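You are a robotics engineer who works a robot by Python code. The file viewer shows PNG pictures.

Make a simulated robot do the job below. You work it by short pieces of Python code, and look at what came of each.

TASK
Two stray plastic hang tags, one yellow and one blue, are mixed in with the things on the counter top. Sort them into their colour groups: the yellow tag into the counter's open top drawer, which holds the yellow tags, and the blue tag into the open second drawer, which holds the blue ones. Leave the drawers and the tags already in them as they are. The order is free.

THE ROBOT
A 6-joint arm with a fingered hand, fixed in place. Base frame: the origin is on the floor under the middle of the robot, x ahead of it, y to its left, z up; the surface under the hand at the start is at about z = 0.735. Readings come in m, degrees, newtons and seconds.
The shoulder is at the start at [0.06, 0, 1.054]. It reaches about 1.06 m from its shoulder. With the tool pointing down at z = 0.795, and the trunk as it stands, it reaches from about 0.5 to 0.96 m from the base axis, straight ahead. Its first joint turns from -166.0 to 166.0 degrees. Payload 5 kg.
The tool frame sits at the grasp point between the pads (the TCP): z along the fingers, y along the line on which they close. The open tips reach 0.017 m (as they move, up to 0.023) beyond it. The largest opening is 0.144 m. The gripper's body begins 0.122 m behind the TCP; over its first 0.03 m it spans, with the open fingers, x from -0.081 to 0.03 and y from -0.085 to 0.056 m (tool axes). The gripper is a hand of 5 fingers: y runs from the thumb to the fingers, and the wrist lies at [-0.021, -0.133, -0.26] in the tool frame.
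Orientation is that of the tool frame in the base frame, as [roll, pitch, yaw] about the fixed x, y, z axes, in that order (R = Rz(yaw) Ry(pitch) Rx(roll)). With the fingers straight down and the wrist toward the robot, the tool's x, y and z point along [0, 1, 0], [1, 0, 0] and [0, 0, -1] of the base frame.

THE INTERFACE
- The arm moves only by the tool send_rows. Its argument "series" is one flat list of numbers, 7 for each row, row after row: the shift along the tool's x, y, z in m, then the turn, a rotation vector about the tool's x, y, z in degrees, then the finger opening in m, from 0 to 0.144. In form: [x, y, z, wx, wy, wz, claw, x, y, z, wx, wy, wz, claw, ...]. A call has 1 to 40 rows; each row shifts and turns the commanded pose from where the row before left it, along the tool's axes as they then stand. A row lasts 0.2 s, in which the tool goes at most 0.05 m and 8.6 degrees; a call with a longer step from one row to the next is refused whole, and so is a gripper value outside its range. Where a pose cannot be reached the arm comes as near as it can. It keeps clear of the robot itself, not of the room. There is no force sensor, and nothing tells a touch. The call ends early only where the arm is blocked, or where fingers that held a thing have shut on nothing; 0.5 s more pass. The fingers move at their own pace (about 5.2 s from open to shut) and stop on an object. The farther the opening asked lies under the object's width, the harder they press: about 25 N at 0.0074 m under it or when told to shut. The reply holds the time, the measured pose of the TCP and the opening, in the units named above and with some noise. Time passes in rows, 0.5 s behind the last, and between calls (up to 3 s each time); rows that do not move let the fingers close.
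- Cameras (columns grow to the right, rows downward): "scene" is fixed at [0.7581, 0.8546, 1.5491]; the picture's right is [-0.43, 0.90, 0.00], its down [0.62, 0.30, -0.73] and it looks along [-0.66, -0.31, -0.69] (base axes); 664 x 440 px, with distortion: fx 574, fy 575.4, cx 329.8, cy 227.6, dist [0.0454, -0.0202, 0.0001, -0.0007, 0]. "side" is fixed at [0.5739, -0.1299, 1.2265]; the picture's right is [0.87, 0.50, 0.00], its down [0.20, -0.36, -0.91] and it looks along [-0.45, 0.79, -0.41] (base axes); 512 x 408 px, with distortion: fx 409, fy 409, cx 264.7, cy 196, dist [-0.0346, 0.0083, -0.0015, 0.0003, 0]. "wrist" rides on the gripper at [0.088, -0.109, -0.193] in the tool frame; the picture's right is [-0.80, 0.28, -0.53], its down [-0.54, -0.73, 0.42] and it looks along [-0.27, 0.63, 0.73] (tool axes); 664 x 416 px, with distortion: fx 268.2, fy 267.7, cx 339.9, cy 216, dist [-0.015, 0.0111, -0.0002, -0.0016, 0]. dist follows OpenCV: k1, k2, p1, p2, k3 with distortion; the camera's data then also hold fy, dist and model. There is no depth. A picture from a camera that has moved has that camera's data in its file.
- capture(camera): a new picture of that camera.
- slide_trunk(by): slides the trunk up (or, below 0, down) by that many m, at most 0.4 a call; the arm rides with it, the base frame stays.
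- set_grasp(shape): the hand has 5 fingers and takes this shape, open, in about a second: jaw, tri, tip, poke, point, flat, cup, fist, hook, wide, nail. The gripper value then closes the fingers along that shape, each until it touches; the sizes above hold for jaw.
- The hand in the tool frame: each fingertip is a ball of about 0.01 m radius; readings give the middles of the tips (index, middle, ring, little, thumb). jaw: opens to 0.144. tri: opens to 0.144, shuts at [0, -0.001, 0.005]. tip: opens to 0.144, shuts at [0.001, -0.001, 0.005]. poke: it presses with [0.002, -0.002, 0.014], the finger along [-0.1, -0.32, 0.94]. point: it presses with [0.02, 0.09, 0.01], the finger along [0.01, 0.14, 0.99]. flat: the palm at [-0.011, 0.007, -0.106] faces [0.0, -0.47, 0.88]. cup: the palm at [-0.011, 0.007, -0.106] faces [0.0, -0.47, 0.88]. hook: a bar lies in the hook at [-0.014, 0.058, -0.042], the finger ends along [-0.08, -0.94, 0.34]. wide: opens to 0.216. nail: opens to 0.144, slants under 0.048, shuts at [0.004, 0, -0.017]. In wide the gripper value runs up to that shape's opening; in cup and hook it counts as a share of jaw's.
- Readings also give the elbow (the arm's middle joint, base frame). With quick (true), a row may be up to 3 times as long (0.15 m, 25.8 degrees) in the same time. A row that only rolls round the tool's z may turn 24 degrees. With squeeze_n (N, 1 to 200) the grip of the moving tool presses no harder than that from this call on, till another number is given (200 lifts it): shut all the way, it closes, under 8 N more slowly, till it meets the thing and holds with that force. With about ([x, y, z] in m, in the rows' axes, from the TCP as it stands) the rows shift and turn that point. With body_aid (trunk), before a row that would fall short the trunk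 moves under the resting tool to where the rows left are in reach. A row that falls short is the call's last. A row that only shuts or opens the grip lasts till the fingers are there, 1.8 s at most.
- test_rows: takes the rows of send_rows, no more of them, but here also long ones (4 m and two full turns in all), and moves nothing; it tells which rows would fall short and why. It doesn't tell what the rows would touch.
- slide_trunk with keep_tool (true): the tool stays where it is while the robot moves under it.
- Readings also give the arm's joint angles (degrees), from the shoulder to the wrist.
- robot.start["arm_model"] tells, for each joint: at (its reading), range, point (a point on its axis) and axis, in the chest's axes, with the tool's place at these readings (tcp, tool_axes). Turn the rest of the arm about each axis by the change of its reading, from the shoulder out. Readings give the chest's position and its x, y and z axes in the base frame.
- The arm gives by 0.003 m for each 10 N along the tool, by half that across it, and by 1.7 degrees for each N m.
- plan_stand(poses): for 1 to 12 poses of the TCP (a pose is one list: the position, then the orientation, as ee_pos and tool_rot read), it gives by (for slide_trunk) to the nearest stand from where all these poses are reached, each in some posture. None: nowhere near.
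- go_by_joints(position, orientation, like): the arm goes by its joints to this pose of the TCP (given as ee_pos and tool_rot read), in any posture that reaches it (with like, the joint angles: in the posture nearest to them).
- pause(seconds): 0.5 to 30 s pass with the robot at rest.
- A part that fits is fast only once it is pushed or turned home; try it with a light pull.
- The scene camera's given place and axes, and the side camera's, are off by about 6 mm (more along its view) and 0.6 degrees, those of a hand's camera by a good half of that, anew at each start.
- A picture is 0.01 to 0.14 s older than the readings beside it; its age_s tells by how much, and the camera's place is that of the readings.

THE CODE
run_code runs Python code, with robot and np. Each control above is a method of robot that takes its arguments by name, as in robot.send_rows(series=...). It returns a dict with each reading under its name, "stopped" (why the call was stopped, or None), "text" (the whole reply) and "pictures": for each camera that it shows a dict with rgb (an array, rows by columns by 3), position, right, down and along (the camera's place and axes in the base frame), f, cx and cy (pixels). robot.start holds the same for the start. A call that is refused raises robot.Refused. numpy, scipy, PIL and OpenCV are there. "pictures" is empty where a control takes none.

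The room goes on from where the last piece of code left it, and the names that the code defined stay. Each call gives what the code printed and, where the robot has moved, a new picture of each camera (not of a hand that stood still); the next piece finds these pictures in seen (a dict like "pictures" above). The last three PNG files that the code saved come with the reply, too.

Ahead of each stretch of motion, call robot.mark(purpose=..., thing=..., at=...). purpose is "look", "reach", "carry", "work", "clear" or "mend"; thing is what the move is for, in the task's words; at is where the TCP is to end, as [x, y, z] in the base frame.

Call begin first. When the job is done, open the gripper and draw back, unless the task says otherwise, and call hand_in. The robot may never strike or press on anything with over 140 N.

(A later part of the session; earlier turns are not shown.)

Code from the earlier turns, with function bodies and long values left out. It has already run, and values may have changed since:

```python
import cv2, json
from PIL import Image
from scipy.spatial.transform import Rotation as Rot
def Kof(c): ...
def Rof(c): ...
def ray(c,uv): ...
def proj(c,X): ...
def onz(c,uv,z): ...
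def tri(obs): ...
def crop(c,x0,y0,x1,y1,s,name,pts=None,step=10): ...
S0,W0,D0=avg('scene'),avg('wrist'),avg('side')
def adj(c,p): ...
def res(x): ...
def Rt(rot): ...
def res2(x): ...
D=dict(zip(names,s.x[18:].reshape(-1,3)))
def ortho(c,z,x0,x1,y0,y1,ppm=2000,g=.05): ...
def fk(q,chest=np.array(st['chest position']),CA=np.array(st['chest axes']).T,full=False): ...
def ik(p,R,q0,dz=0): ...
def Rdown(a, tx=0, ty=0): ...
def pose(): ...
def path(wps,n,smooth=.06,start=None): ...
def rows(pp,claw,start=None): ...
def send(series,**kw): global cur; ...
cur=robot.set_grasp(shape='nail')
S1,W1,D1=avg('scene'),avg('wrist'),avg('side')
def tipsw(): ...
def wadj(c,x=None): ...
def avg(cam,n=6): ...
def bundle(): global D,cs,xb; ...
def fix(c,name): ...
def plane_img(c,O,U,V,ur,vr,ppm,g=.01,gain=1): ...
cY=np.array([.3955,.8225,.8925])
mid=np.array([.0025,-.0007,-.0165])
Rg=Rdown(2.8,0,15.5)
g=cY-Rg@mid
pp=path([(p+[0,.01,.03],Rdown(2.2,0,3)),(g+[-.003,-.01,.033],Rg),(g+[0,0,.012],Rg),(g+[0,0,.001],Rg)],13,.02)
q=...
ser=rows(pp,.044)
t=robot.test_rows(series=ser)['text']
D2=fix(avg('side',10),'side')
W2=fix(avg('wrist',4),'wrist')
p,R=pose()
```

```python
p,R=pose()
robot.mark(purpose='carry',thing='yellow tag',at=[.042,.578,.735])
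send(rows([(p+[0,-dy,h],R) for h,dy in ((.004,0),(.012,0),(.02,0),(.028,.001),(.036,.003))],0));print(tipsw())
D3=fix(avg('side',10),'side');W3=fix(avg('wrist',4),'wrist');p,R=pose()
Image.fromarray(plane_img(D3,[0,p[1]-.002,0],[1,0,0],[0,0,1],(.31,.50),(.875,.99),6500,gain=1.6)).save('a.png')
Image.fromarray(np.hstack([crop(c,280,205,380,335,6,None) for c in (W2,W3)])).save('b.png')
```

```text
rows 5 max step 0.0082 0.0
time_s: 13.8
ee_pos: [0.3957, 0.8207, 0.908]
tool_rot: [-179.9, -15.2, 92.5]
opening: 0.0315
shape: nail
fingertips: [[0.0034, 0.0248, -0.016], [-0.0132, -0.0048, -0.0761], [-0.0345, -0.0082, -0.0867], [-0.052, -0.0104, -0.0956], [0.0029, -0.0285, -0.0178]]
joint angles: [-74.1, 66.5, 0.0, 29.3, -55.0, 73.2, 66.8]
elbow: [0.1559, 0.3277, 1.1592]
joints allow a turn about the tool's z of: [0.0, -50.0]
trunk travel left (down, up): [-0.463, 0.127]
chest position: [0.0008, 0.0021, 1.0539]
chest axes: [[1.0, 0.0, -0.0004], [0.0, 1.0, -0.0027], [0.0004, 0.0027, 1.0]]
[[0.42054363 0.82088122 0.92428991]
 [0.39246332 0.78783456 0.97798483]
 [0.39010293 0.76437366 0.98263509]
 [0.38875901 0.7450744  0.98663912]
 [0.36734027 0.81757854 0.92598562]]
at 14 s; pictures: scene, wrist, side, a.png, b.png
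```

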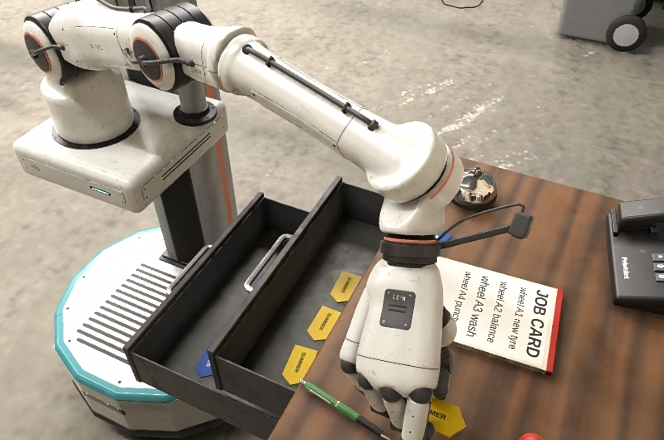

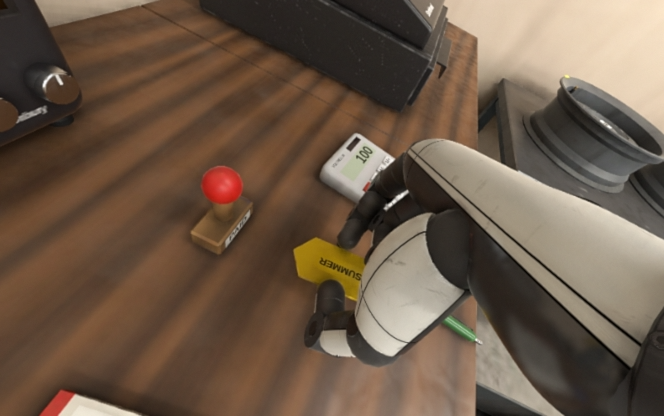

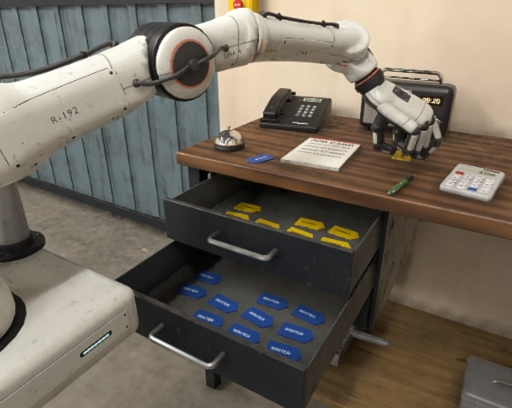

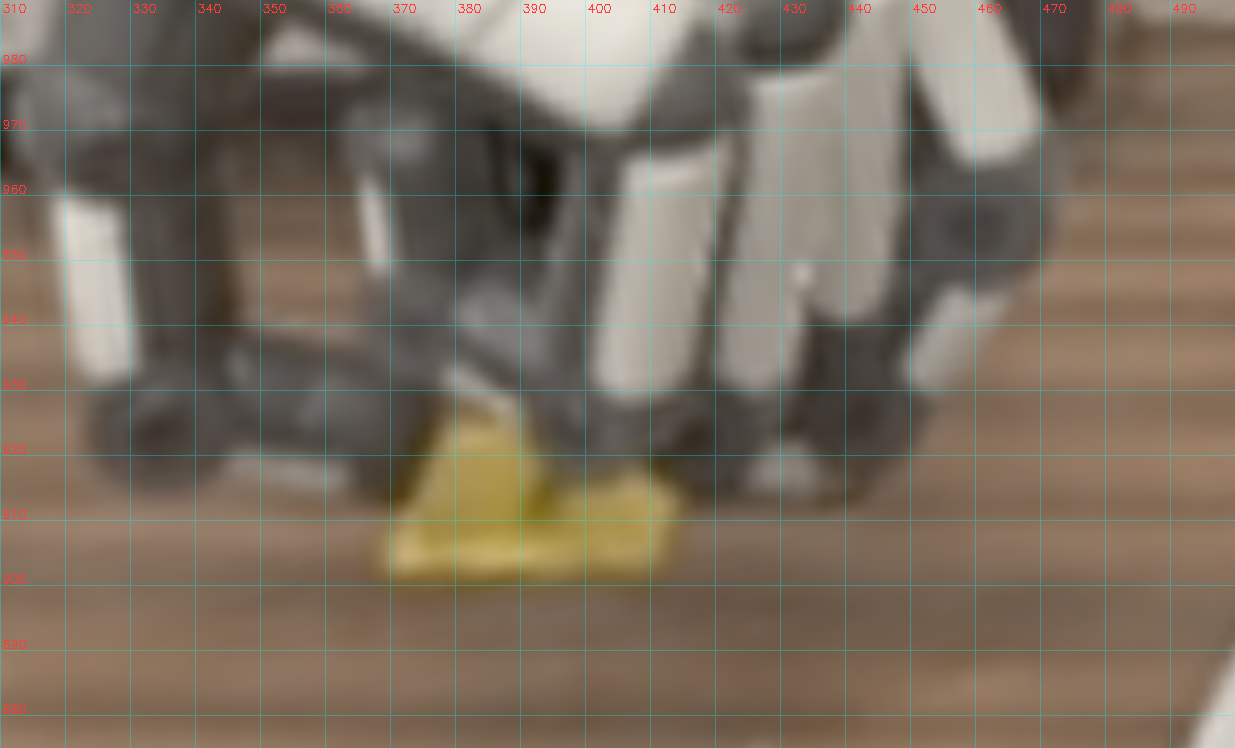

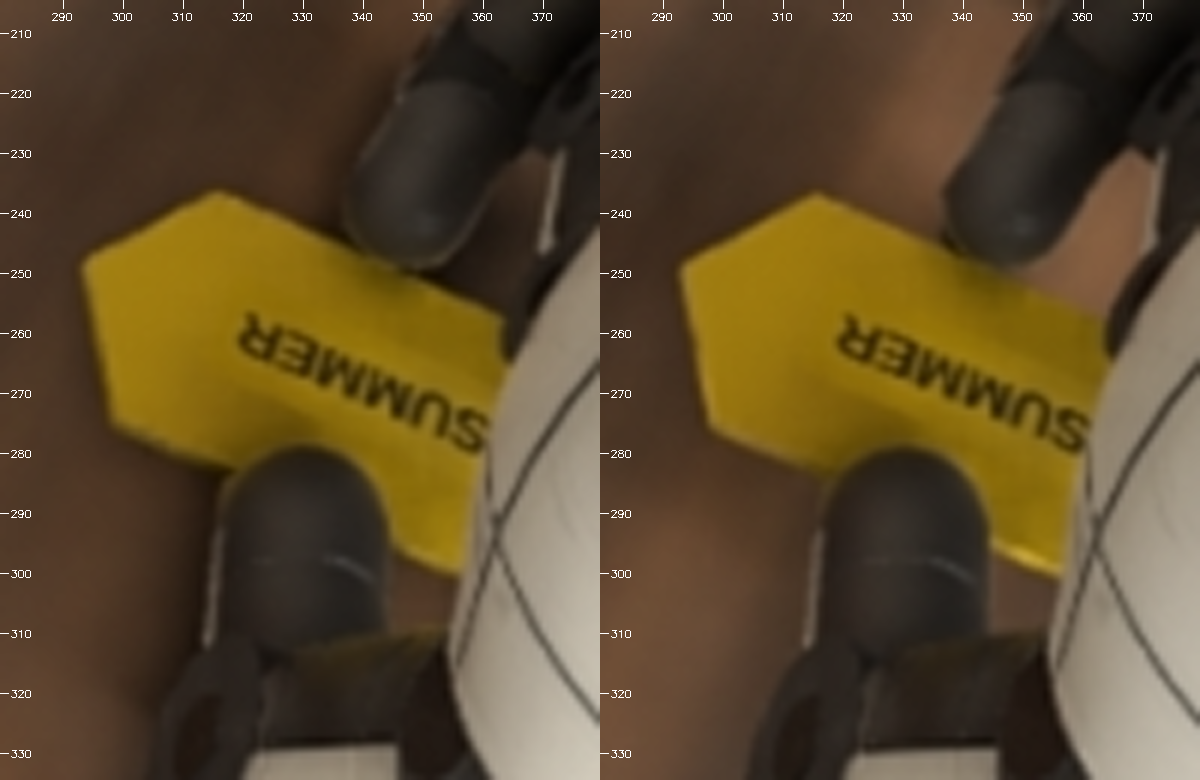

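```python
def hand(op=0.):
    ch=[[(.0034,.025+op,-.016,.010),(.004,.047+op,-.024,.012),(.008,.063+op,-.058,.014),(.015,.040,-.110,.015),(.005,-.06,-.17,.022)],
    [(-.013,-.005,-.076,.01),(-.014,.005,-.048,.012),(-.014,.043+op/2,-.053,.014),(-.012,.042,-.112,.015),(-.015,-.06,-.172,.025)],
    [(-.035,-.009,-.086,.01),(-.035,0,-.058,.012),(-.037,.036+op/2,-.06,.014),(-.038,.038,-.118,.015),(-.03,-.06,-.172,.025)],
    [(-.052,-.01,-.095,.01),(-.055,-.003,-.07,.011),(-.06,.026+op/2,-.07,.013),(-.067,.028,-.122,.015),(-.062,-.03,-.155,.018),(-.045,-.06,-.172,.022)],
    [(.003,-.0285-op,-.018,.012),(.003,-.06-op,-.023,.014),(.008,-.066-op/2,-.075,.016),(.01,-.04,-.125,.024),(0,-.06,-.16,.025)],
    [(-.021,-.082,-.192,.041),(-.021,-.105,-.222,.045),(-.021,-.133,-.26,.06)],
    [(.01,-.088,-.2,.01),(.088,-.112,-.2,.01)],[(.088,-.109,-.193,.022),(.09,-.115,-.2,.022)]]
    out=[];lab=[]
    for n,c in zip('index middle ring little thumb wrist bracket cam'.split(),ch):
        c=np.array(c)
        for i in range(len(c)-1):
            for t in np.linspace(0,1,6): out.append(c[i]*(1-t)+c[i+1]*t);lab.append(f'{n}{i+t:.1f}')
    return np.array(out),lab
def overlay(c,box,s,p,R,op=0):
    im=crop(c,*box,s,None,step=20);H,_=hand(op);X=p+H[:,:3]@R.T;uv=proj(c,X);dep=(X-c['position'])@c['along']
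    m=np.zeros(im.shape[:2],np.uint8)
    for (u,v),d,r in zip(uv,dep,H[:,3]): cv2.circle(m,(int((u-box[0]+.5)*s),int((v-box[1]+.5)*s)),int(r/d*c['f']*s),255,-1)
    cv2.drawContours(im,cv2.findContours(m,cv2.RETR_LIST,cv2.CHAIN_APPROX_NONE)[0],-1,(255,0,0),1);return im
S3=fix(avg('scene',3),'scene');p,R=pose()
Image.fromarray(overlay(S3,(320,150,560,440),4,p,R)).save('a.png')
Image.fromarray(overlay(D3,(310,10,460,180),6,p,R)).save('b.png')
Sa,Wa,Da=fix(S0,'scene'),fix(W0,'wrist'),fix(D0,'side')
print('handle1 -x',tri([(Sa,(283,235.5)),(Wa,(233,384)),(Da,(209,239))]))
print('handle1 +x',tri([(Sa,(245.7,285)),(Wa,(269.5,307)),(Da,(266,257.5))]))
print('d1 left wall top',onz(Sa,(342,181.5),.822),onz(Sa,(404,200),.822),onz(Da,(173,197),.822))
print('d1 floor corner',onz(Sa,(341.5,215),.7346),onz(Sa,(241,362),.7346),onz(Sa,(388,229),.7346))
print('d2 floor corner',onz(Sa,(268,227),.624),onz(Sa,(157,361),.624))
print('d2 top -x',onz(Sa,(259,191.3),.7208),onz(Sa,(263,193),.7208))
print('counter edge',onz(Sa,(434.5,150.7),.8795),onz(Sa,(404,200),.8795),onz(Sa,(268,438),.8795))
print('platform',tri([(Sa,(137,187)),(Da,(131,292))]))
print('card corner',tri([(Sa,(422.8,251.3)),(Wa,(56,277)),(Da,(280,158.5))]))
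Image.fromarray(overlay(fix(S1,'scene'),(280,60,540,410),3,np.array([0.3602,0.7303,0.9282]),Rt([179.9,-.2,91.6]),.01)).save('c.png')
```

```text
handle1 -x (array([0.10274788, 0.45383605, 0.78864966]), [array([0.9, 0.2]), array([1.1, 0.1]), array([0.1, 0. ])])
handle1 +x (array([0.23858889, 0.45469652, 0.78947315]), [array([0.2, 1.1]), array([0.5, 0.6]), array([-0.1, -0.7])])
d1 left wall top [-0.05097598  0.50156486  0.822     ] [-0.0521841   0.63083114  0.822     ] [-0.0515692   0.52087295  0.822     ]
d1 floor corner [-0.04902775  0.50318775  0.7346    ] [0.34167602 0.50270226 0.7346    ] [-0.05210776  0.60530191  0.7346    ]
d2 floor corner [-0.048115    0.31951349  0.624     ] [0.34973808 0.3137861  0.624     ]
d2 top -x [-0.05336995  0.30155044  0.7208    ] [-0.05223668  0.31235506  0.7208    ]
counter edge [-0.14910624  0.65174186  0.8795    ] [0.01206323 0.64869245 0.8795    ] [0.49112146 0.65105398 0.8795    ]
platform (array([0.17006233, 0.18787099, 0.85827234]), [array([-0.2,  0.5]), array([-0.5, -0.6])])
card corner (array([0.12645435, 0.72301178, 0.88987782]), [array([1.2, 0.7]), array([2.3, 3.9]), array([ 1.2, -0.9])])
at 14 s; pictures: a.png, b.png, c.png
```

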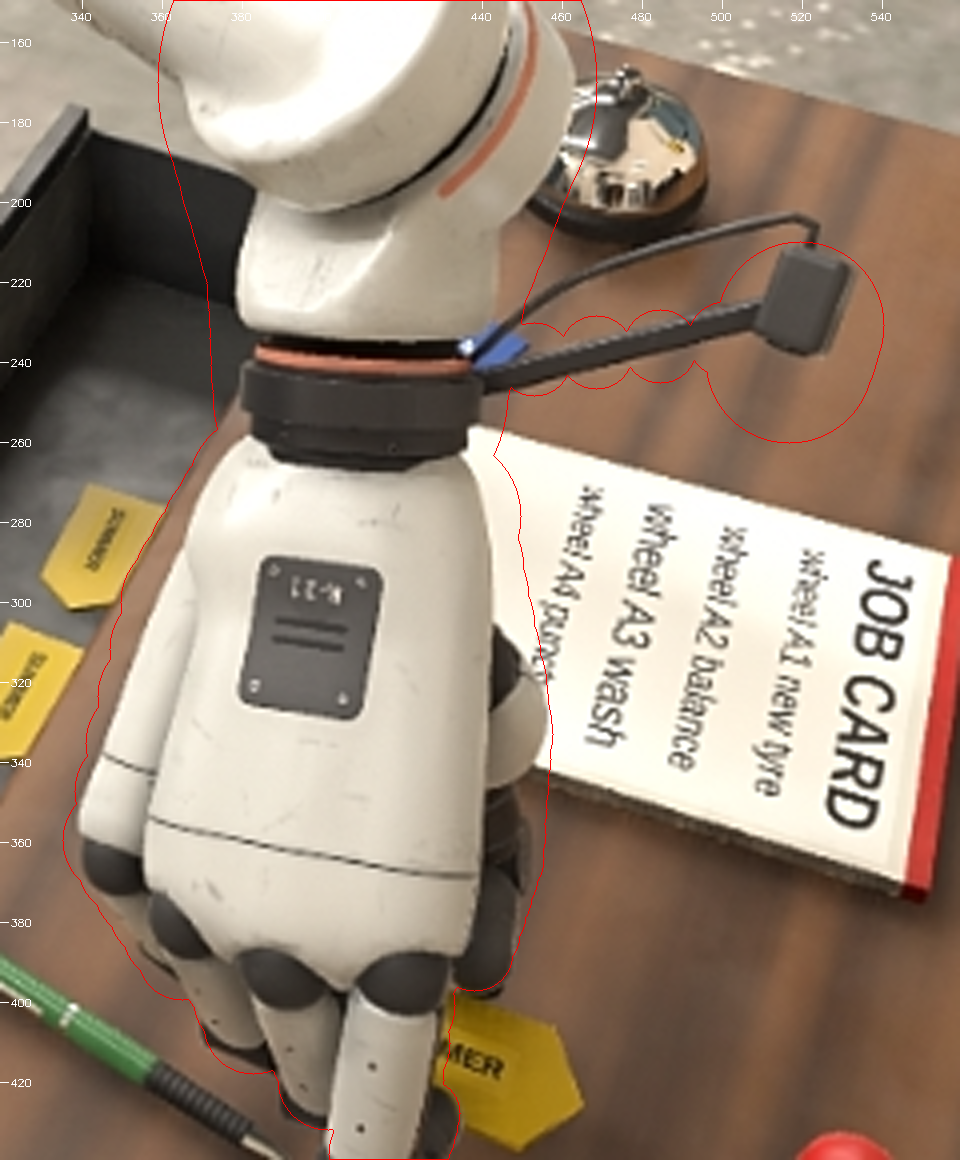

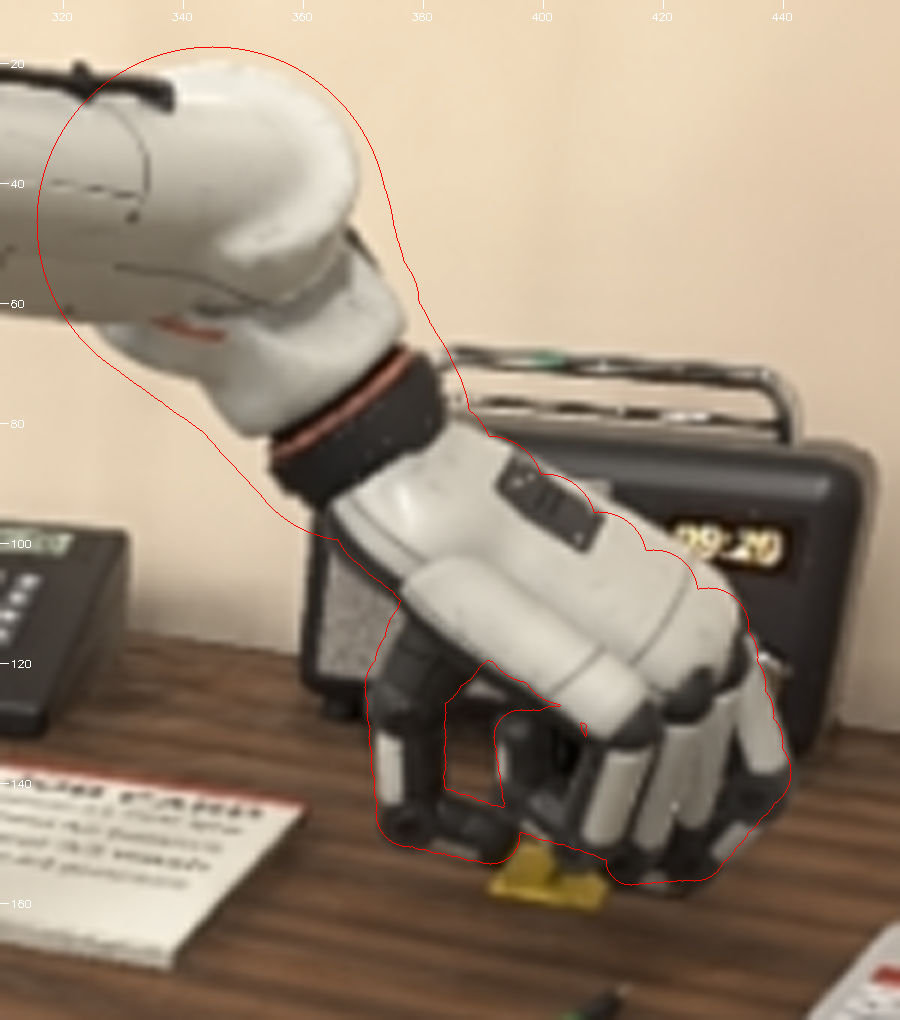

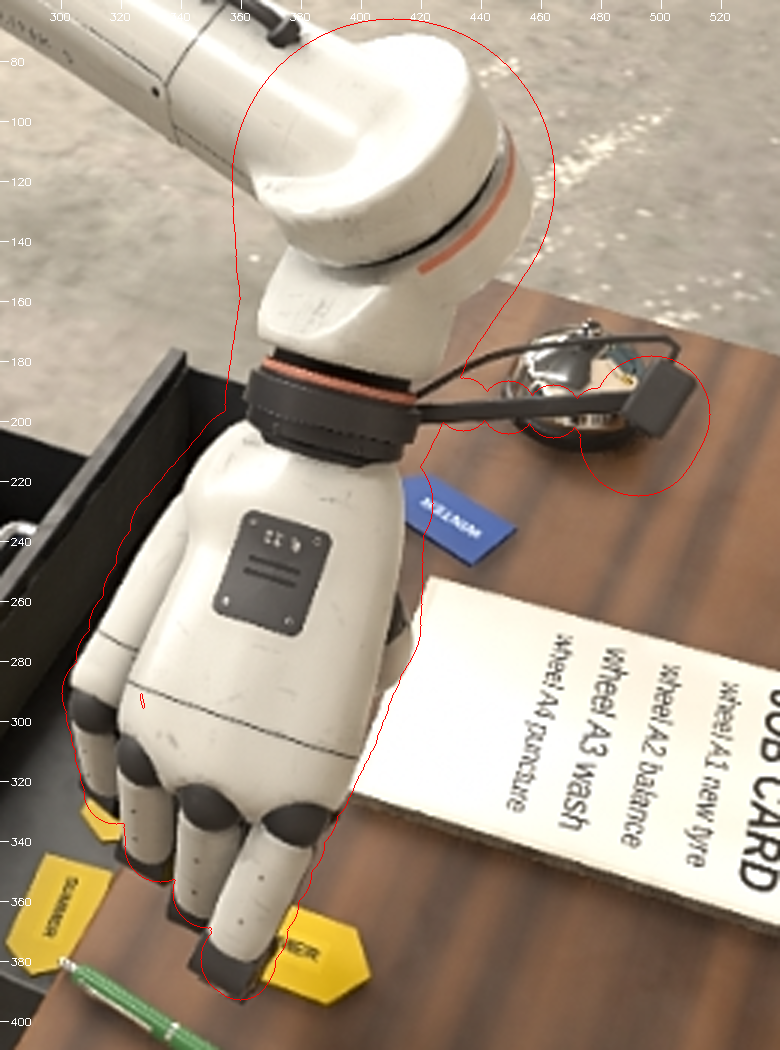

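```python
BOX={'counter':([-.151,.651,.843],[1,1.3,.88]),'carcass':([-.13,.675,0],[-.053,1.2,.85]),'d1front':([-.054,.489,.724],[.396,.506,.832]),'d1left':([-.053,.5,.724],[-.046,.9,.823]),'d1right':([.386,.5,.724],[.394,.9,.823]),
'h1':([.092,.447,.782],[.25,.49,.796]),'d2front':([-.054,.301,.612],[.396,.319,.721]),'d2left':([-.053,.31,.612],[-.046,.7,.712]),'d2right':([.386,.31,.612],[.394,.7,.712]),
'bell':([-.09,.707,.88],[-.005,.793,.94]),'card':([.115,.722,.88],[.275,.95,.891]),'platform':([-.15,-.19,.76],[.18,.195,.87])}
BL=np.array([b[0] for b in BOX.values()]);BH=np.array([b[1] for b in BOX.values()]);BN=list(BOX)
HH={}
def clear(p,R,op=0,det=False):
    if op not in HH: HH[op]=hand(op)
    H,lab=HH[op];X=p+H[:,:3]@R.T
    d=np.maximum(BL[None]-X[:,None],X[:,None]-BH[None]);d=np.linalg.norm(np.maximum(d,0),axis=2)+np.minimum(d.max(2),0)-H[:,3:4]
    if det: return {BN[j]:(round(float(d[:,j].min()),3),lab[d[:,j].argmin()]) for j in range(len(BN)) if d[:,j].min()<.03}
    return d.min()
def tagpoly(sq,dirv):
    d=np.array(dirv,float);d/=np.linalg.norm(d);n=np.array([d[1],-d[0]]);sq=np.array(sq)
    return np.array([sq-n*.0203,sq-n*.0203+d*.0605,sq+d*.074,sq+n*.0203+d*.0605,sq+n*.0203])
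pg,Rgm=np.array([0.395,0.8248,0.8737]),Rt([-180,-15.2,92.6])
tagT=(np.c_[tagpoly([.396,.7905],[-.04,1]),np.full(5,.8795)]-pg)@Rgm;print(tagT.round(4))
def tagclear(p,R,T,others):
    X=p+T@R.T;E=np.concatenate([np.linspace(X[i],X[(i+1)%5],6) for i in range(5)])[:,:2]
    m=1
    for lo,hi in others:
        d=np.maximum(np.array(lo)-E,E-np.array(hi));m=min(m,(np.linalg.norm(np.maximum(d,0),axis=1)+np.minimum(d.max(1),0)).min())
    return m
oth1=[([.089,.567],[.35,.612]),([0,.626],[.35,.675])]
resu=[]
for a in range(0,91,10):
  for ty in (0,5,10,15):
    R=Rdown(a,0,ty);z=.7346-(tagT@R.T)[:,2].min();best=(-1,)
    for x in np.arange(.02,.066,.004):
      for y in np.arange(.56,.615,.003):
        p=np.array([x,y,z]);c=min(clear(p,R,.005),tagclear(p,R,tagT,oth1)+.005)
        if c>best[0]: best=(c,p)
    p=best[1];pc=min(max(clear(p+[0,dy,h],R,.005) for dy in np.arange(-.03,.031,.003)) for h in np.arange(0,.16,.01))
    print(a,ty,round(best[0],4),p.round(3),'way',round(pc,4),clear(p,R,.005,True))
```

```text
[[-0.0315 -0.0209 -0.0146]
 [ 0.0269 -0.0205  0.0013]
 [ 0.0398 -0.0002  0.0048]
 [ 0.0267  0.0201  0.0012]
 [-0.0317  0.0197 -0.0146]]
0 0 0.0042 [0.044 0.587 0.739] way 0.005 {'counter': (0.03, 'thumb3.0'), 'd1front': (0.004, 'little2.4'), 'd1left': (0.005, 'thumb2.0'), 'bell': (0.008, 'cam1.0')}
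0 5 -0.0021 [0.04  0.593 0.736] way 0.0015 {'d1front': (0.0, 'little2.6'), 'd1left': (0.001, 'thumb2.0'), 'bell': (0.02, 'cam1.0')}
0 10 -0.0081 [0.032 0.599 0.732] way -0.0065 {'d1front': (-0.006, 'little2.8'), 'd1left': (-0.007, 'thumb2.0')}
0 15 -0.0137 [0.028 0.605 0.729] way -0.0105 {'d1front': (-0.012, 'little3.0'), 'd1left': (-0.011, 'thumb2.0'), 'd2left': (0.027, 'thumb1.0')}
10 0 0.0073 [0.048 0.584 0.739] way 0.0092 {'d1front': (0.007, 'little2.4'), 'd1left': (0.009, 'thumb2.0'), 'h1': (0.029, 'little2.0')}
10 5 0.0015 [0.04  0.59  0.736] way 0.0023 {'d1front': (0.003, 'little2.6'), 'd1left': (0.002, 'thumb2.0'), 'h1': (0.029, 'little2.2')}
10 10 -0.0044 [0.036 0.596 0.732] way -0.0006 {'d1front': (-0.002, 'little2.8'), 'd1left': (-0.001, 'thumb2.0'), 'h1': (0.027, 'little2.4')}
10 15 -0.0104 [0.028 0.602 0.729] way -0.0074 {'d1front': (-0.01, 'little3.2'), 'd1left': (-0.007, 'thumb2.0'), 'h1': (0.025, 'little2.6'), 'd2left': (0.027, 'thumb1.0')}
20 0 0.0113 [0.052 0.581 0.739] way 0.0149 {'counter': (0.027, 'index2.8'), 'd1front': (0.011, 'little1.0'), 'd1left': (0.015, 'thumb2.0')}
20 5 0.0064 [0.044 0.587 0.736] way 0.0091 {'counter': (0.03, 'index2.8'), 'd1front': (0.008, 'little2.8'), 'd1left': (0.009, 'thumb2.0')}
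20 10 0.0004 [0.036 0.593 0.732] way 0.0034 {'d1front': (0.002, 'little3.0'), 'd1left': (0.003, 'thumb2.0'), 'h1': (0.029, 'little2.4')}
20 15 -0.0071 [0.024 0.602 0.729] way -0.0064 {'d1front': (-0.004, 'little3.2'), 'd1left': (-0.006, 'thumb2.0'), 'h1': (0.029, 'little2.6'), 'd2left': (0.027, 'thumb1.0')}
30 0 0.0138 [0.048 0.581 0.739] way 0.0147 {'counter': (0.021, 'index2.8'), 'd1front': (0.015, 'little1.0'), 'd1left': (0.015, 'thumb2.0')}
30 5 0.011 [0.044 0.584 0.736] way 0.014 {'counter': (0.026, 'index2.8'), 'd1front': (0.011, 'little0.0'), 'd1left': (0.014, 'thumb2.0')}
30 10 0.0064 [0.036 0.59  0.732] way 0.0092 {'counter': (0.028, 'index2.8'), 'd1front': (0.007, 'little3.2'), 'd1left': (0.009, 'thumb2.0')}
30 15 -0.002 [0.024 0.599 0.729] way 0.0005 {'counter': (0.028, 'index2.8'), 'd1front': (-0.001, 'little3.4'), 'd1left': (0.001, 'thumb2.0'), 'd2left': (0.029, 'thumb1.0')}
40 0 0.0145 [0.044 0.578 0.739] way 0.0124 {'counter': (0.019, 'index2.8'), 'd1front': (0.016, 'little0.0'), 'd1left': (0.016, 'thumb2.0')}
40 5 0.0137 [0.04  0.584 0.736] way 0.0131 {'counter': (0.02, 'index2.8'), 'd1front': (0.016, 'little0.0'), 'd1left': (0.017, 'thumb2.0')}
40 10 0.0108 [0.032 0.587 0.732] way 0.0128 {'counter': (0.024, 'index2.8'), 'd1front': (0.012, 'little3.4'), 'd1left': (0.013, 'thumb2.0')}
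40 15 0.0021 [0.02  0.596 0.729] way 0.0042 {'counter': (0.023, 'index2.8'), 'd1front': (0.003, 'little3.6'), 'd1left': (0.004, 'thumb1.0'), 'd2left': (0.03, 'thumb1.0')}
50 0 0.0117 [0.032 0.581 0.739] way 0.0048 {'counter': (0.012, 'index2.8'), 'd1front': (0.012, 'thumb2.0'), 'd1left': (0.012, 'thumb2.0')}
50 5 0.0115 [0.028 0.587 0.736] way 0.005 {'counter': (0.012, 'index2.8'), 'd1front': (0.013, 'thumb2.0'), 'd1left': (0.013, 'thumb2.0')}
50 10 0.0092 [0.02  0.587 0.732] way 0.0053 {'counter': (0.018, 'index2.8'), 'd1front': (0.009, 'thumb2.0'), 'd1left': (0.01, 'thumb2.0')}
50 15 0.0064 [0.02  0.59  0.729] way 0.0056 {'counter': (0.022, 'index2.8'), 'd1front': (0.006, 'little3.6'), 'd1left': (0.013, 'thumb1.0')}
60 0 0.0063 [0.02  0.584 0.739] way -0.0012 {'counter': (0.006, 'index2.8'), 'd1front': (0.007, 'thumb2.0'), 'd1left': (0.009, 'thumb2.0')}
60 5 0.0064 [0.02  0.587 0.736] way -0.0013 {'counter': (0.008, 'index2.8'), 'd1front': (0.006, 'thumb2.0'), 'd1left': (0.015, 'thumb2.0')}
60 10 0.0074 [0.02  0.593 0.732] way -0.0016 {'counter': (0.008, 'index2.8'), 'd1front': (0.009, 'thumb2.0'), 'd1left': (0.02, 'thumb2.0')}
60 15 0.0058 [0.02  0.593 0.729] way -0.0008 {'counter': (0.014, 'index2.8'), 'd1front': (0.006, 'thumb2.0'), 'd1left': (0.022, 'thumb1.0')}
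70 0 0.0022 [0.02  0.587 0.739] way -0.0064 {'counter': (0.002, 'index2.8'), 'd1front': (0.003, 'thumb2.0'), 'd1left': (0.019, 'thumb2.0')}
70 5 0.003 [0.02  0.59  0.736] way -0.0059 {'counter': (0.003, 'index2.8'), 'd1front': (0.004, 'thumb2.0'), 'd1left': (0.025, 'thumb2.0')}
70 10 0.0045 [0.02  0.593 0.732] way -0.0061 {'counter': (0.005, 'index2.8'), 'd1front': (0.005, 'thumb2.0')}
70 15 0.0056 [0.02  0.596 0.729] way -0.0058 {'counter': (0.007, 'index2.8'), 'd1front': (0.006, 'thumb2.0')}
80 0 -0.0005 [0.02  0.59  0.739] way -0.0094 {'counter': (-0.001, 'index2.8'), 'd1front': (0.002, 'thumb2.0'), 'd1left': (0.029, 'thumb2.2')}
80 5 0.0008 [0.02  0.59  0.736] way -0.0085 {'counter': (0.002, 'index2.8'), 'd1front': (0.001, 'thumb2.0')}
80 10 0.0023 [0.02  0.593 0.732] way -0.0087 {'counter': (0.002, 'index2.8'), 'd1front': (0.003, 'thumb2.0')}
80 15 0.0035 [0.02  0.596 0.729] way -0.0093 {'counter': (0.003, 'index3.0'), 'd1front': (0.005, 'thumb2.0')}
90 0 -0.0005 [0.02  0.59  0.739] way -0.0091 {'counter': (0.001, 'index2.8'), 'd1front': (-0.0, 'thumb2.0')}
90 5 -0.0005 [0.02  0.59  0.736] way -0.0092 {'counter': (0.002, 'index2.8'), 'd1front': (-0.0, 'thumb2.0')}
90 10 0.0012 [0.02  0.593 0.732] way -0.0092 {'counter': (0.001, 'middle3.0'), 'd1front': (0.003, 'thumb2.0')}
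90 15 0.0025 [0.02  0.593 0.729] way -0.0092 {'counter': (0.003, 'middle3.0'), 'd1front': (0.003, 'thumb2.0')}
at 14 s; pictures: none, as the robot has not moved
```

```python
Rp=Rdown(36,0,6);pl1=np.array([.040,.583,.7346-(tagT@Rp.T)[:,2].min()]);print(pl1,tagclear(pl1,Rp,tagT,oth1))
for h in np.arange(0,.17,.02):
    dys=np.arange(-.03,.031,.002);c=[clear(pl1+[0,dy,h],Rp,.005) for dy in dys];print(round(h,2),dys[np.argmax(c)].round(3),max(c).round(4))
p,R=pose()
ent=np.array([.05,.568,.86])
pp=path([(p+[-.02,-.05,.025],Rdown(5,0,14)),([.23,.61,.935],Rdown(22,0,9)),([.075,.566,.915],Rp),(ent,Rp)],20,.08)
q=cur['joint angles']
for a,b in pp:
    q,e=ik(a,b,q);print(a.round(3),q.round(0),round(e,4),round(clear(a,b),3))
ser=rows(pp,0);t=robot.test_rows(series=ser+rows([(pl1,Rp)],0,pp[-1]))['text'];print(t)
if t.startswith('every') and min(clear(a,b) for a,b in pp)>.02:
    robot.mark(purpose='carry',thing='yellow tag',at=[float(x) for x in pl1])
    send(ser)
```

```text
[0.04       0.583      0.73522011] 0.009625975690546351
0.0 0.004 0.0145
0.02 0.004 0.0154
0.04 0.0 0.0141
0.06 -0.006 0.0183
0.08 -0.006 0.0185
0.1 -0.01 0.025
0.12 -0.016 0.0373
0.14 -0.028 0.0534
0.16 -0.03 0.0651
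[0.394 0.817 0.91 ] [-74.  66.   0.  30. -55.  73.  67.] 0.0 0.036
[0.389 0.805 0.915] [-74.  61.   0.  39. -55.  69.  70.] 0.0 0.042
[0.38  0.787 0.923] [-74.  55.   0.  49. -55.  65.  73.] 0.0 0.049
[0.367 0.765 0.93 ] [-75.  48.   0.  59. -55.  62.  75.] 0.0 0.056
[0.349 0.742 0.933] [-75.  43.   0.  68. -55.  58.  77.] 0.0 0.052
[0.329 0.719 0.934] [-76.  38.   0.  76. -56.  55.  79.] 0.0 0.052
[0.309 0.697 0.934] [-77.  33.   0.  83. -56.  52.  81.] 0.0 0.057
[0.288 0.674 0.934] [-78.  29.   0.  90. -57.  50.  82.] 0.0 0.06
[0.268 0.652 0.934] [-80.  25.   0.  96. -57.  48.  83.] 0.0 0.061
[0.247 0.631 0.934] [-81.  21.   0. 101. -58.  47.  83.] 0.0 0.062
[0.224 0.614 0.933] [-83.  18.   0. 105. -59.  46.  84.] 0.0 0.065
[0.197 0.602 0.931] [-85.  16.   0. 109. -59.  45.  85.] 0.0 0.067
[0.169 0.593 0.927] [-88.  14.   0. 111. -60.  45.  86.] 0.0 0.068
[0.141 0.585 0.923] [-91.  13.   0. 113. -61.  45.  87.] 0.0 0.068
[0.113 0.577 0.919] [-94.  12.   0. 115. -62.  46.  88.] 0.0 0.067
[0.088 0.571 0.91 ] [-97.  12.   0. 116. -63.  45.  90.] 0.0 0.063
[0.07  0.568 0.894] [-99.  14.   0. 117. -65.  45.  94.] 0.0 0.054
[0.059 0.568 0.877] [-100.   16.    0.  118.  -67.   44.   97.] 0.0 0.046
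[0.052 0.568 0.864] [-101.   17.    0.  118.  -68.   44.  100.] 0.0 0.042
[0.05  0.568 0.86 ] [-101.   17.    0.  118.  -69.   43.  101.] 0.0 0.041
rows 20 max step 0.0302 2.63
rows 1 max step 0.1261 0.0
every row is in reach
fingertips at the last pose, as now bent (base frame): [[0.061, 0.599, 0.751], [0.049, 0.562, 0.81], [0.06, 0.542, 0.818], [0.069, 0.526, 0.825], [0.017, 0.566, 0.753]]
time_s: 18.7
ee_pos: [0.0508, 0.5667, 0.8606]
tool_rot: [179.6, -6.0, 126.2]
opening: 0.0316
shape: nail
fingertips: [[0.0034, 0.0252, -0.0166], [-0.0132, -0.0048, -0.0761], [-0.036, -0.0078, -0.0875], [-0.052, -0.0097, -0.0958], [0.003, -0.0282, -0.0173]]
joint angles: [-101.2, 16.6, 0.0, 118.8, -69.4, 43.2, 101.6]
elbow: [0.0317, 0.1362, 1.382]
joints allow a turn about the tool's z of: [170.0, -40.0]
trunk travel left (down, up): [-0.463, 0.127]
chest position: [-0.0002, 0.0019, 1.0532]
chest axes: [[1.0, 0.0, 0.0006], [0.0, 1.0, -0.0018], [-0.0006, 0.0018, 1.0]]
at 19 s; pictures: scene, wrist, side
```

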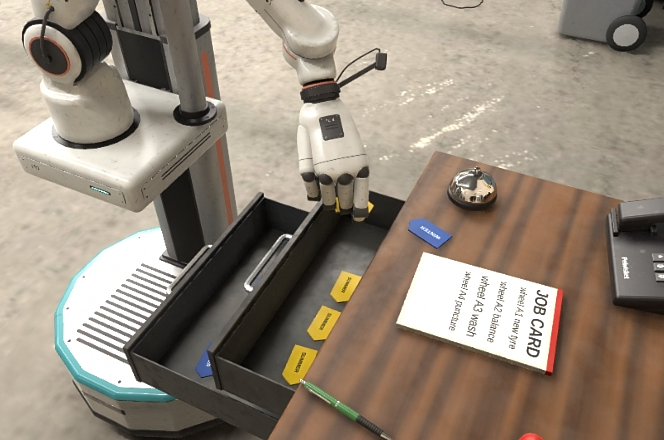

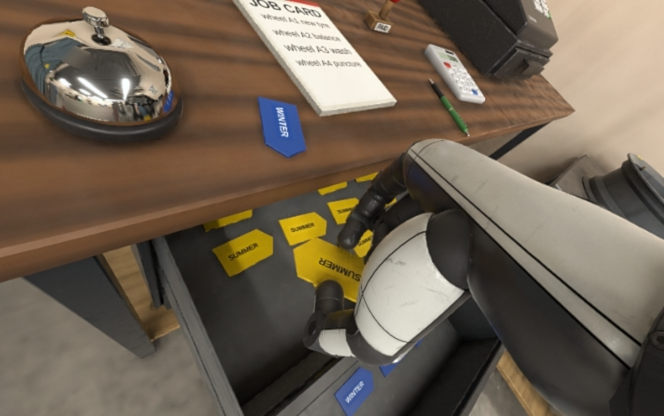

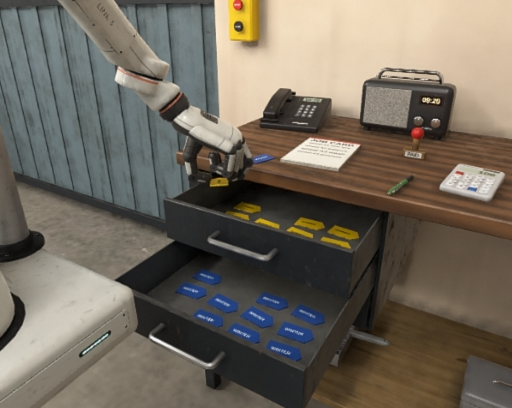

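```python
W4r=avg('wrist',4);W4=fix(W4r,'wrist')
def drawenv(c,s=2,extra=(),gain=1.6):
    im=cv2.resize((255*(c['rgb']/255.)**(1/gain)).astype(np.uint8),None,fx=s,fy=s,interpolation=cv2.INTER_CUBIC)
    def ln(a,b,col):
        X=np.linspace(a,b,30);Yc=(X-c['position'])@Rof(c).T;ok=(Yc[:,2]>.02)&(np.hypot(Yc[:,0],Yc[:,1])<1.6*Yc[:,2])
        if ok.sum()>1: cv2.polylines(im,[((proj(c,X[ok])+.5)*s).astype(np.int32)],False,col,1)
    for k in('counter','d1front','d1left','d2front','d2left','h1'):
        lo,hi=BOX[k];Q=[(lo[0],lo[1],hi[2]),(hi[0],lo[1],hi[2]),(hi[0],hi[1],hi[2]),(lo[0],hi[1],hi[2])]
        for i in range(4): ln(Q[i],Q[(i+1)%4],(255,0,0))
    for Q in extra:
        for i in range(len(Q)): ln(Q[i],Q[(i+1)%len(Q)],(0,255,0))
    return im
p,R=pose();Bp=np.array([D['B'+k] for k in('T','sm','qm','qp','sp')])
Image.fromarray(drawenv(W4,2,[pl1+tagT@Rp.T,p+tagT@R.T,Bp])).save('a.png')
Image.fromarray(plane_img(W4,[0,0,.7376],[1,0,0],[0,1,0],(-.08,.18),(.48,.72),3500,g=.02,gain=1.6)).save('b.png')
```

```text
at 19 s; pictures: a.png, b.png
```

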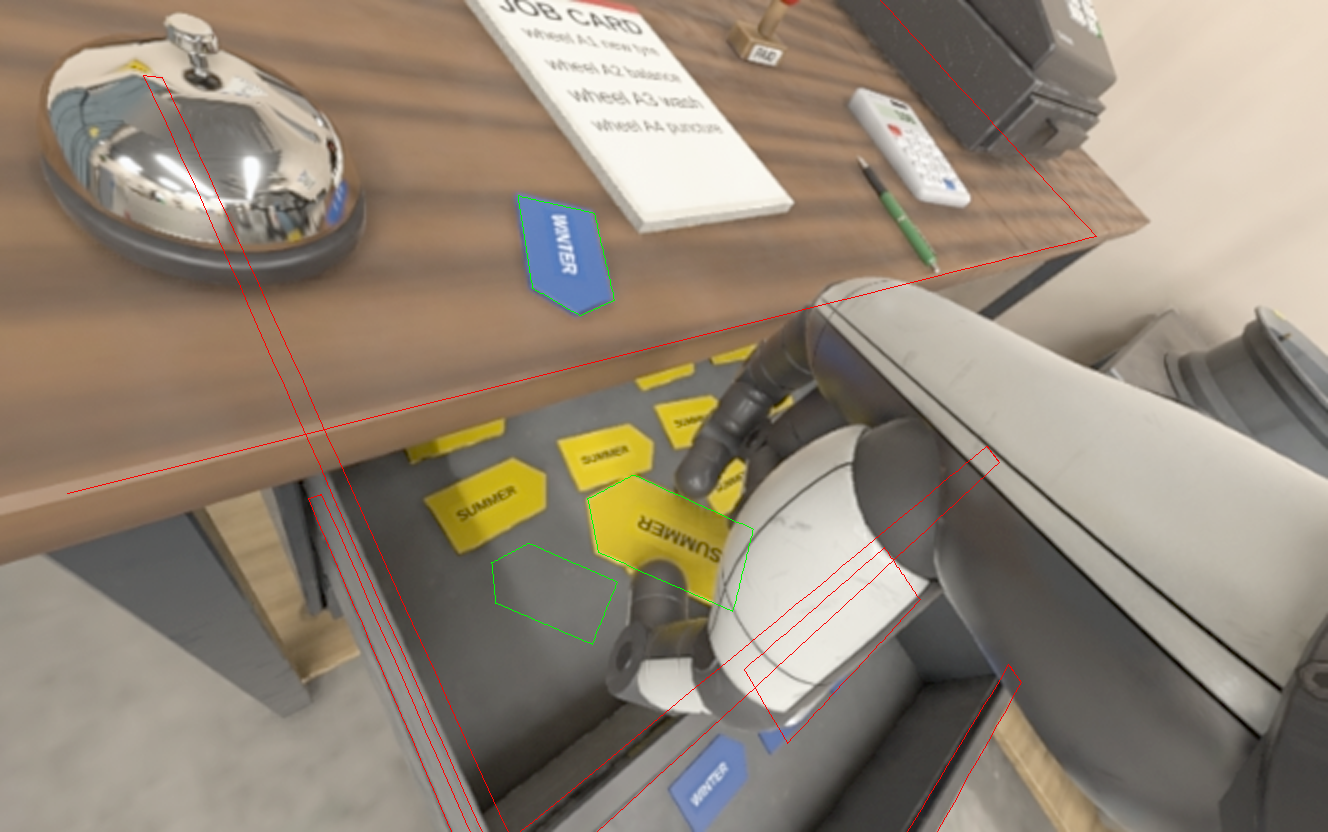

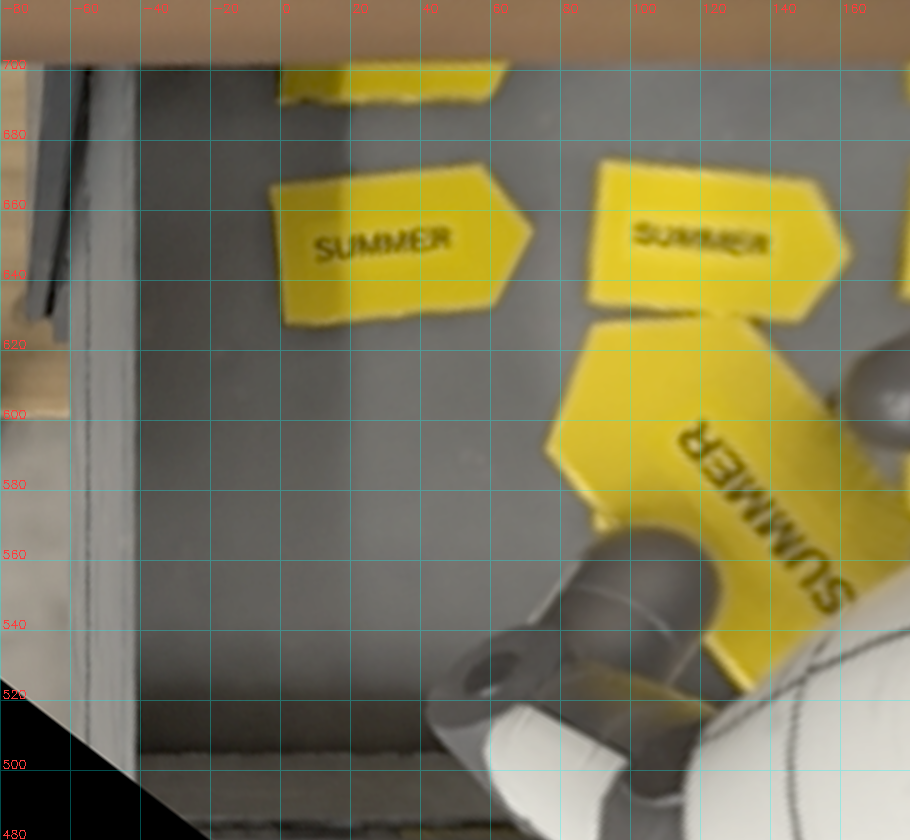

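```python
BOX['d1left']=([-.053,.5,.724],[-.042,.9,.825]);BOX['d2left']=([-.053,.31,.612],[-.042,.7,.714])
BL=np.array([b[0] for b in BOX.values()]);BH=np.array([b[1] for b in BOX.values()])
pl1=np.array([.043,.583,.7340])
pp=path([([.048,.573,.82],Rp),([.045,.579,.785],Rp),([.043,.583,.76],Rp),(pl1+[0,0,.003],Rp)],10,.02)+[(pl1,Rp)]
for a,b in pp: print(a.round(3),clear(a,b,0,True))
robot.mark(purpose='carry',thing='yellow tag',at=[float(x) for x in pl1])
send(rows(pp,0))
W5=fix(avg('wrist',3),'wrist');p,R=pose()
Image.fromarray(drawenv(W5,2,[p+tagT@R.T])).save('a.png')
```

```text
[0.05  0.567 0.856] {}
[0.05  0.569 0.844] {}
[0.049 0.572 0.829] {'counter': (0.028, 'index2.0'), 'd1front': (0.023, 'thumb1.0')}
[0.047 0.574 0.814] {'counter': (0.024, 'index2.0'), 'd1front': (0.02, 'thumb1.0'), 'd1left': (0.028, 'thumb1.0')}
[0.046 0.577 0.799] {'counter': (0.022, 'index2.0'), 'd1front': (0.021, 'thumb1.2'), 'd1left': (0.025, 'thumb1.2')}
[0.045 0.579 0.784] {'counter': (0.019, 'index2.0'), 'd1front': (0.015, 'little1.0'), 'd1left': (0.022, 'thumb1.4')}
[0.044 0.581 0.769] {'counter': (0.02, 'index2.2'), 'd1front': (0.013, 'little1.0'), 'd1left': (0.019, 'thumb1.8')}
[0.043 0.583 0.754] {'counter': (0.021, 'index2.4'), 'd1front': (0.012, 'little0.4'), 'd1left': (0.016, 'thumb2.0')}
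[0.043 0.583 0.742] {'counter': (0.024, 'index2.6'), 'd1front': (0.011, 'little0.0'), 'd1left': (0.016, 'thumb2.0')}
[0.043 0.583 0.737] {'counter': (0.025, 'index2.8'), 'd1front': (0.011, 'little0.0'), 'd1left': (0.016, 'thumb2.0')}
[0.043 0.583 0.734] {'counter': (0.025, 'index2.8'), 'd1front': (0.011, 'little0.0'), 'd1left': (0.016, 'thumb2.0')}
rows 11 max step 0.0152 0.15
time_s: 21.2
ee_pos: [0.043, 0.582, 0.7336]
tool_rot: [-179.7, -6.1, 126.0]
opening: 0.032
shape: nail
fingertips: [[0.0034, 0.0252, -0.0166], [-0.0124, -0.005, -0.0759], [-0.0357, -0.0075, -0.0855], [-0.052, -0.0097, -0.0958], [0.0024, -0.0288, -0.0175]]
joint angles: [-101.5, 34.1, 0.0, 115.3, -85.8, 36.6, 126.0]
elbow: [0.016, 0.2269, 1.327]
joints allow a turn about the tool's z of: [160.0, -30.0]
trunk travel left (down, up): [-0.463, 0.127]
chest position: [-0.0003, 0.0022, 1.0532]
chest axes: [[1.0, 0.0, 0.0006], [0.0, 1.0, -0.0021], [-0.0006, 0.0021, 1.0]]
at 21 s; pictures: scene, wrist, side, a.png
```

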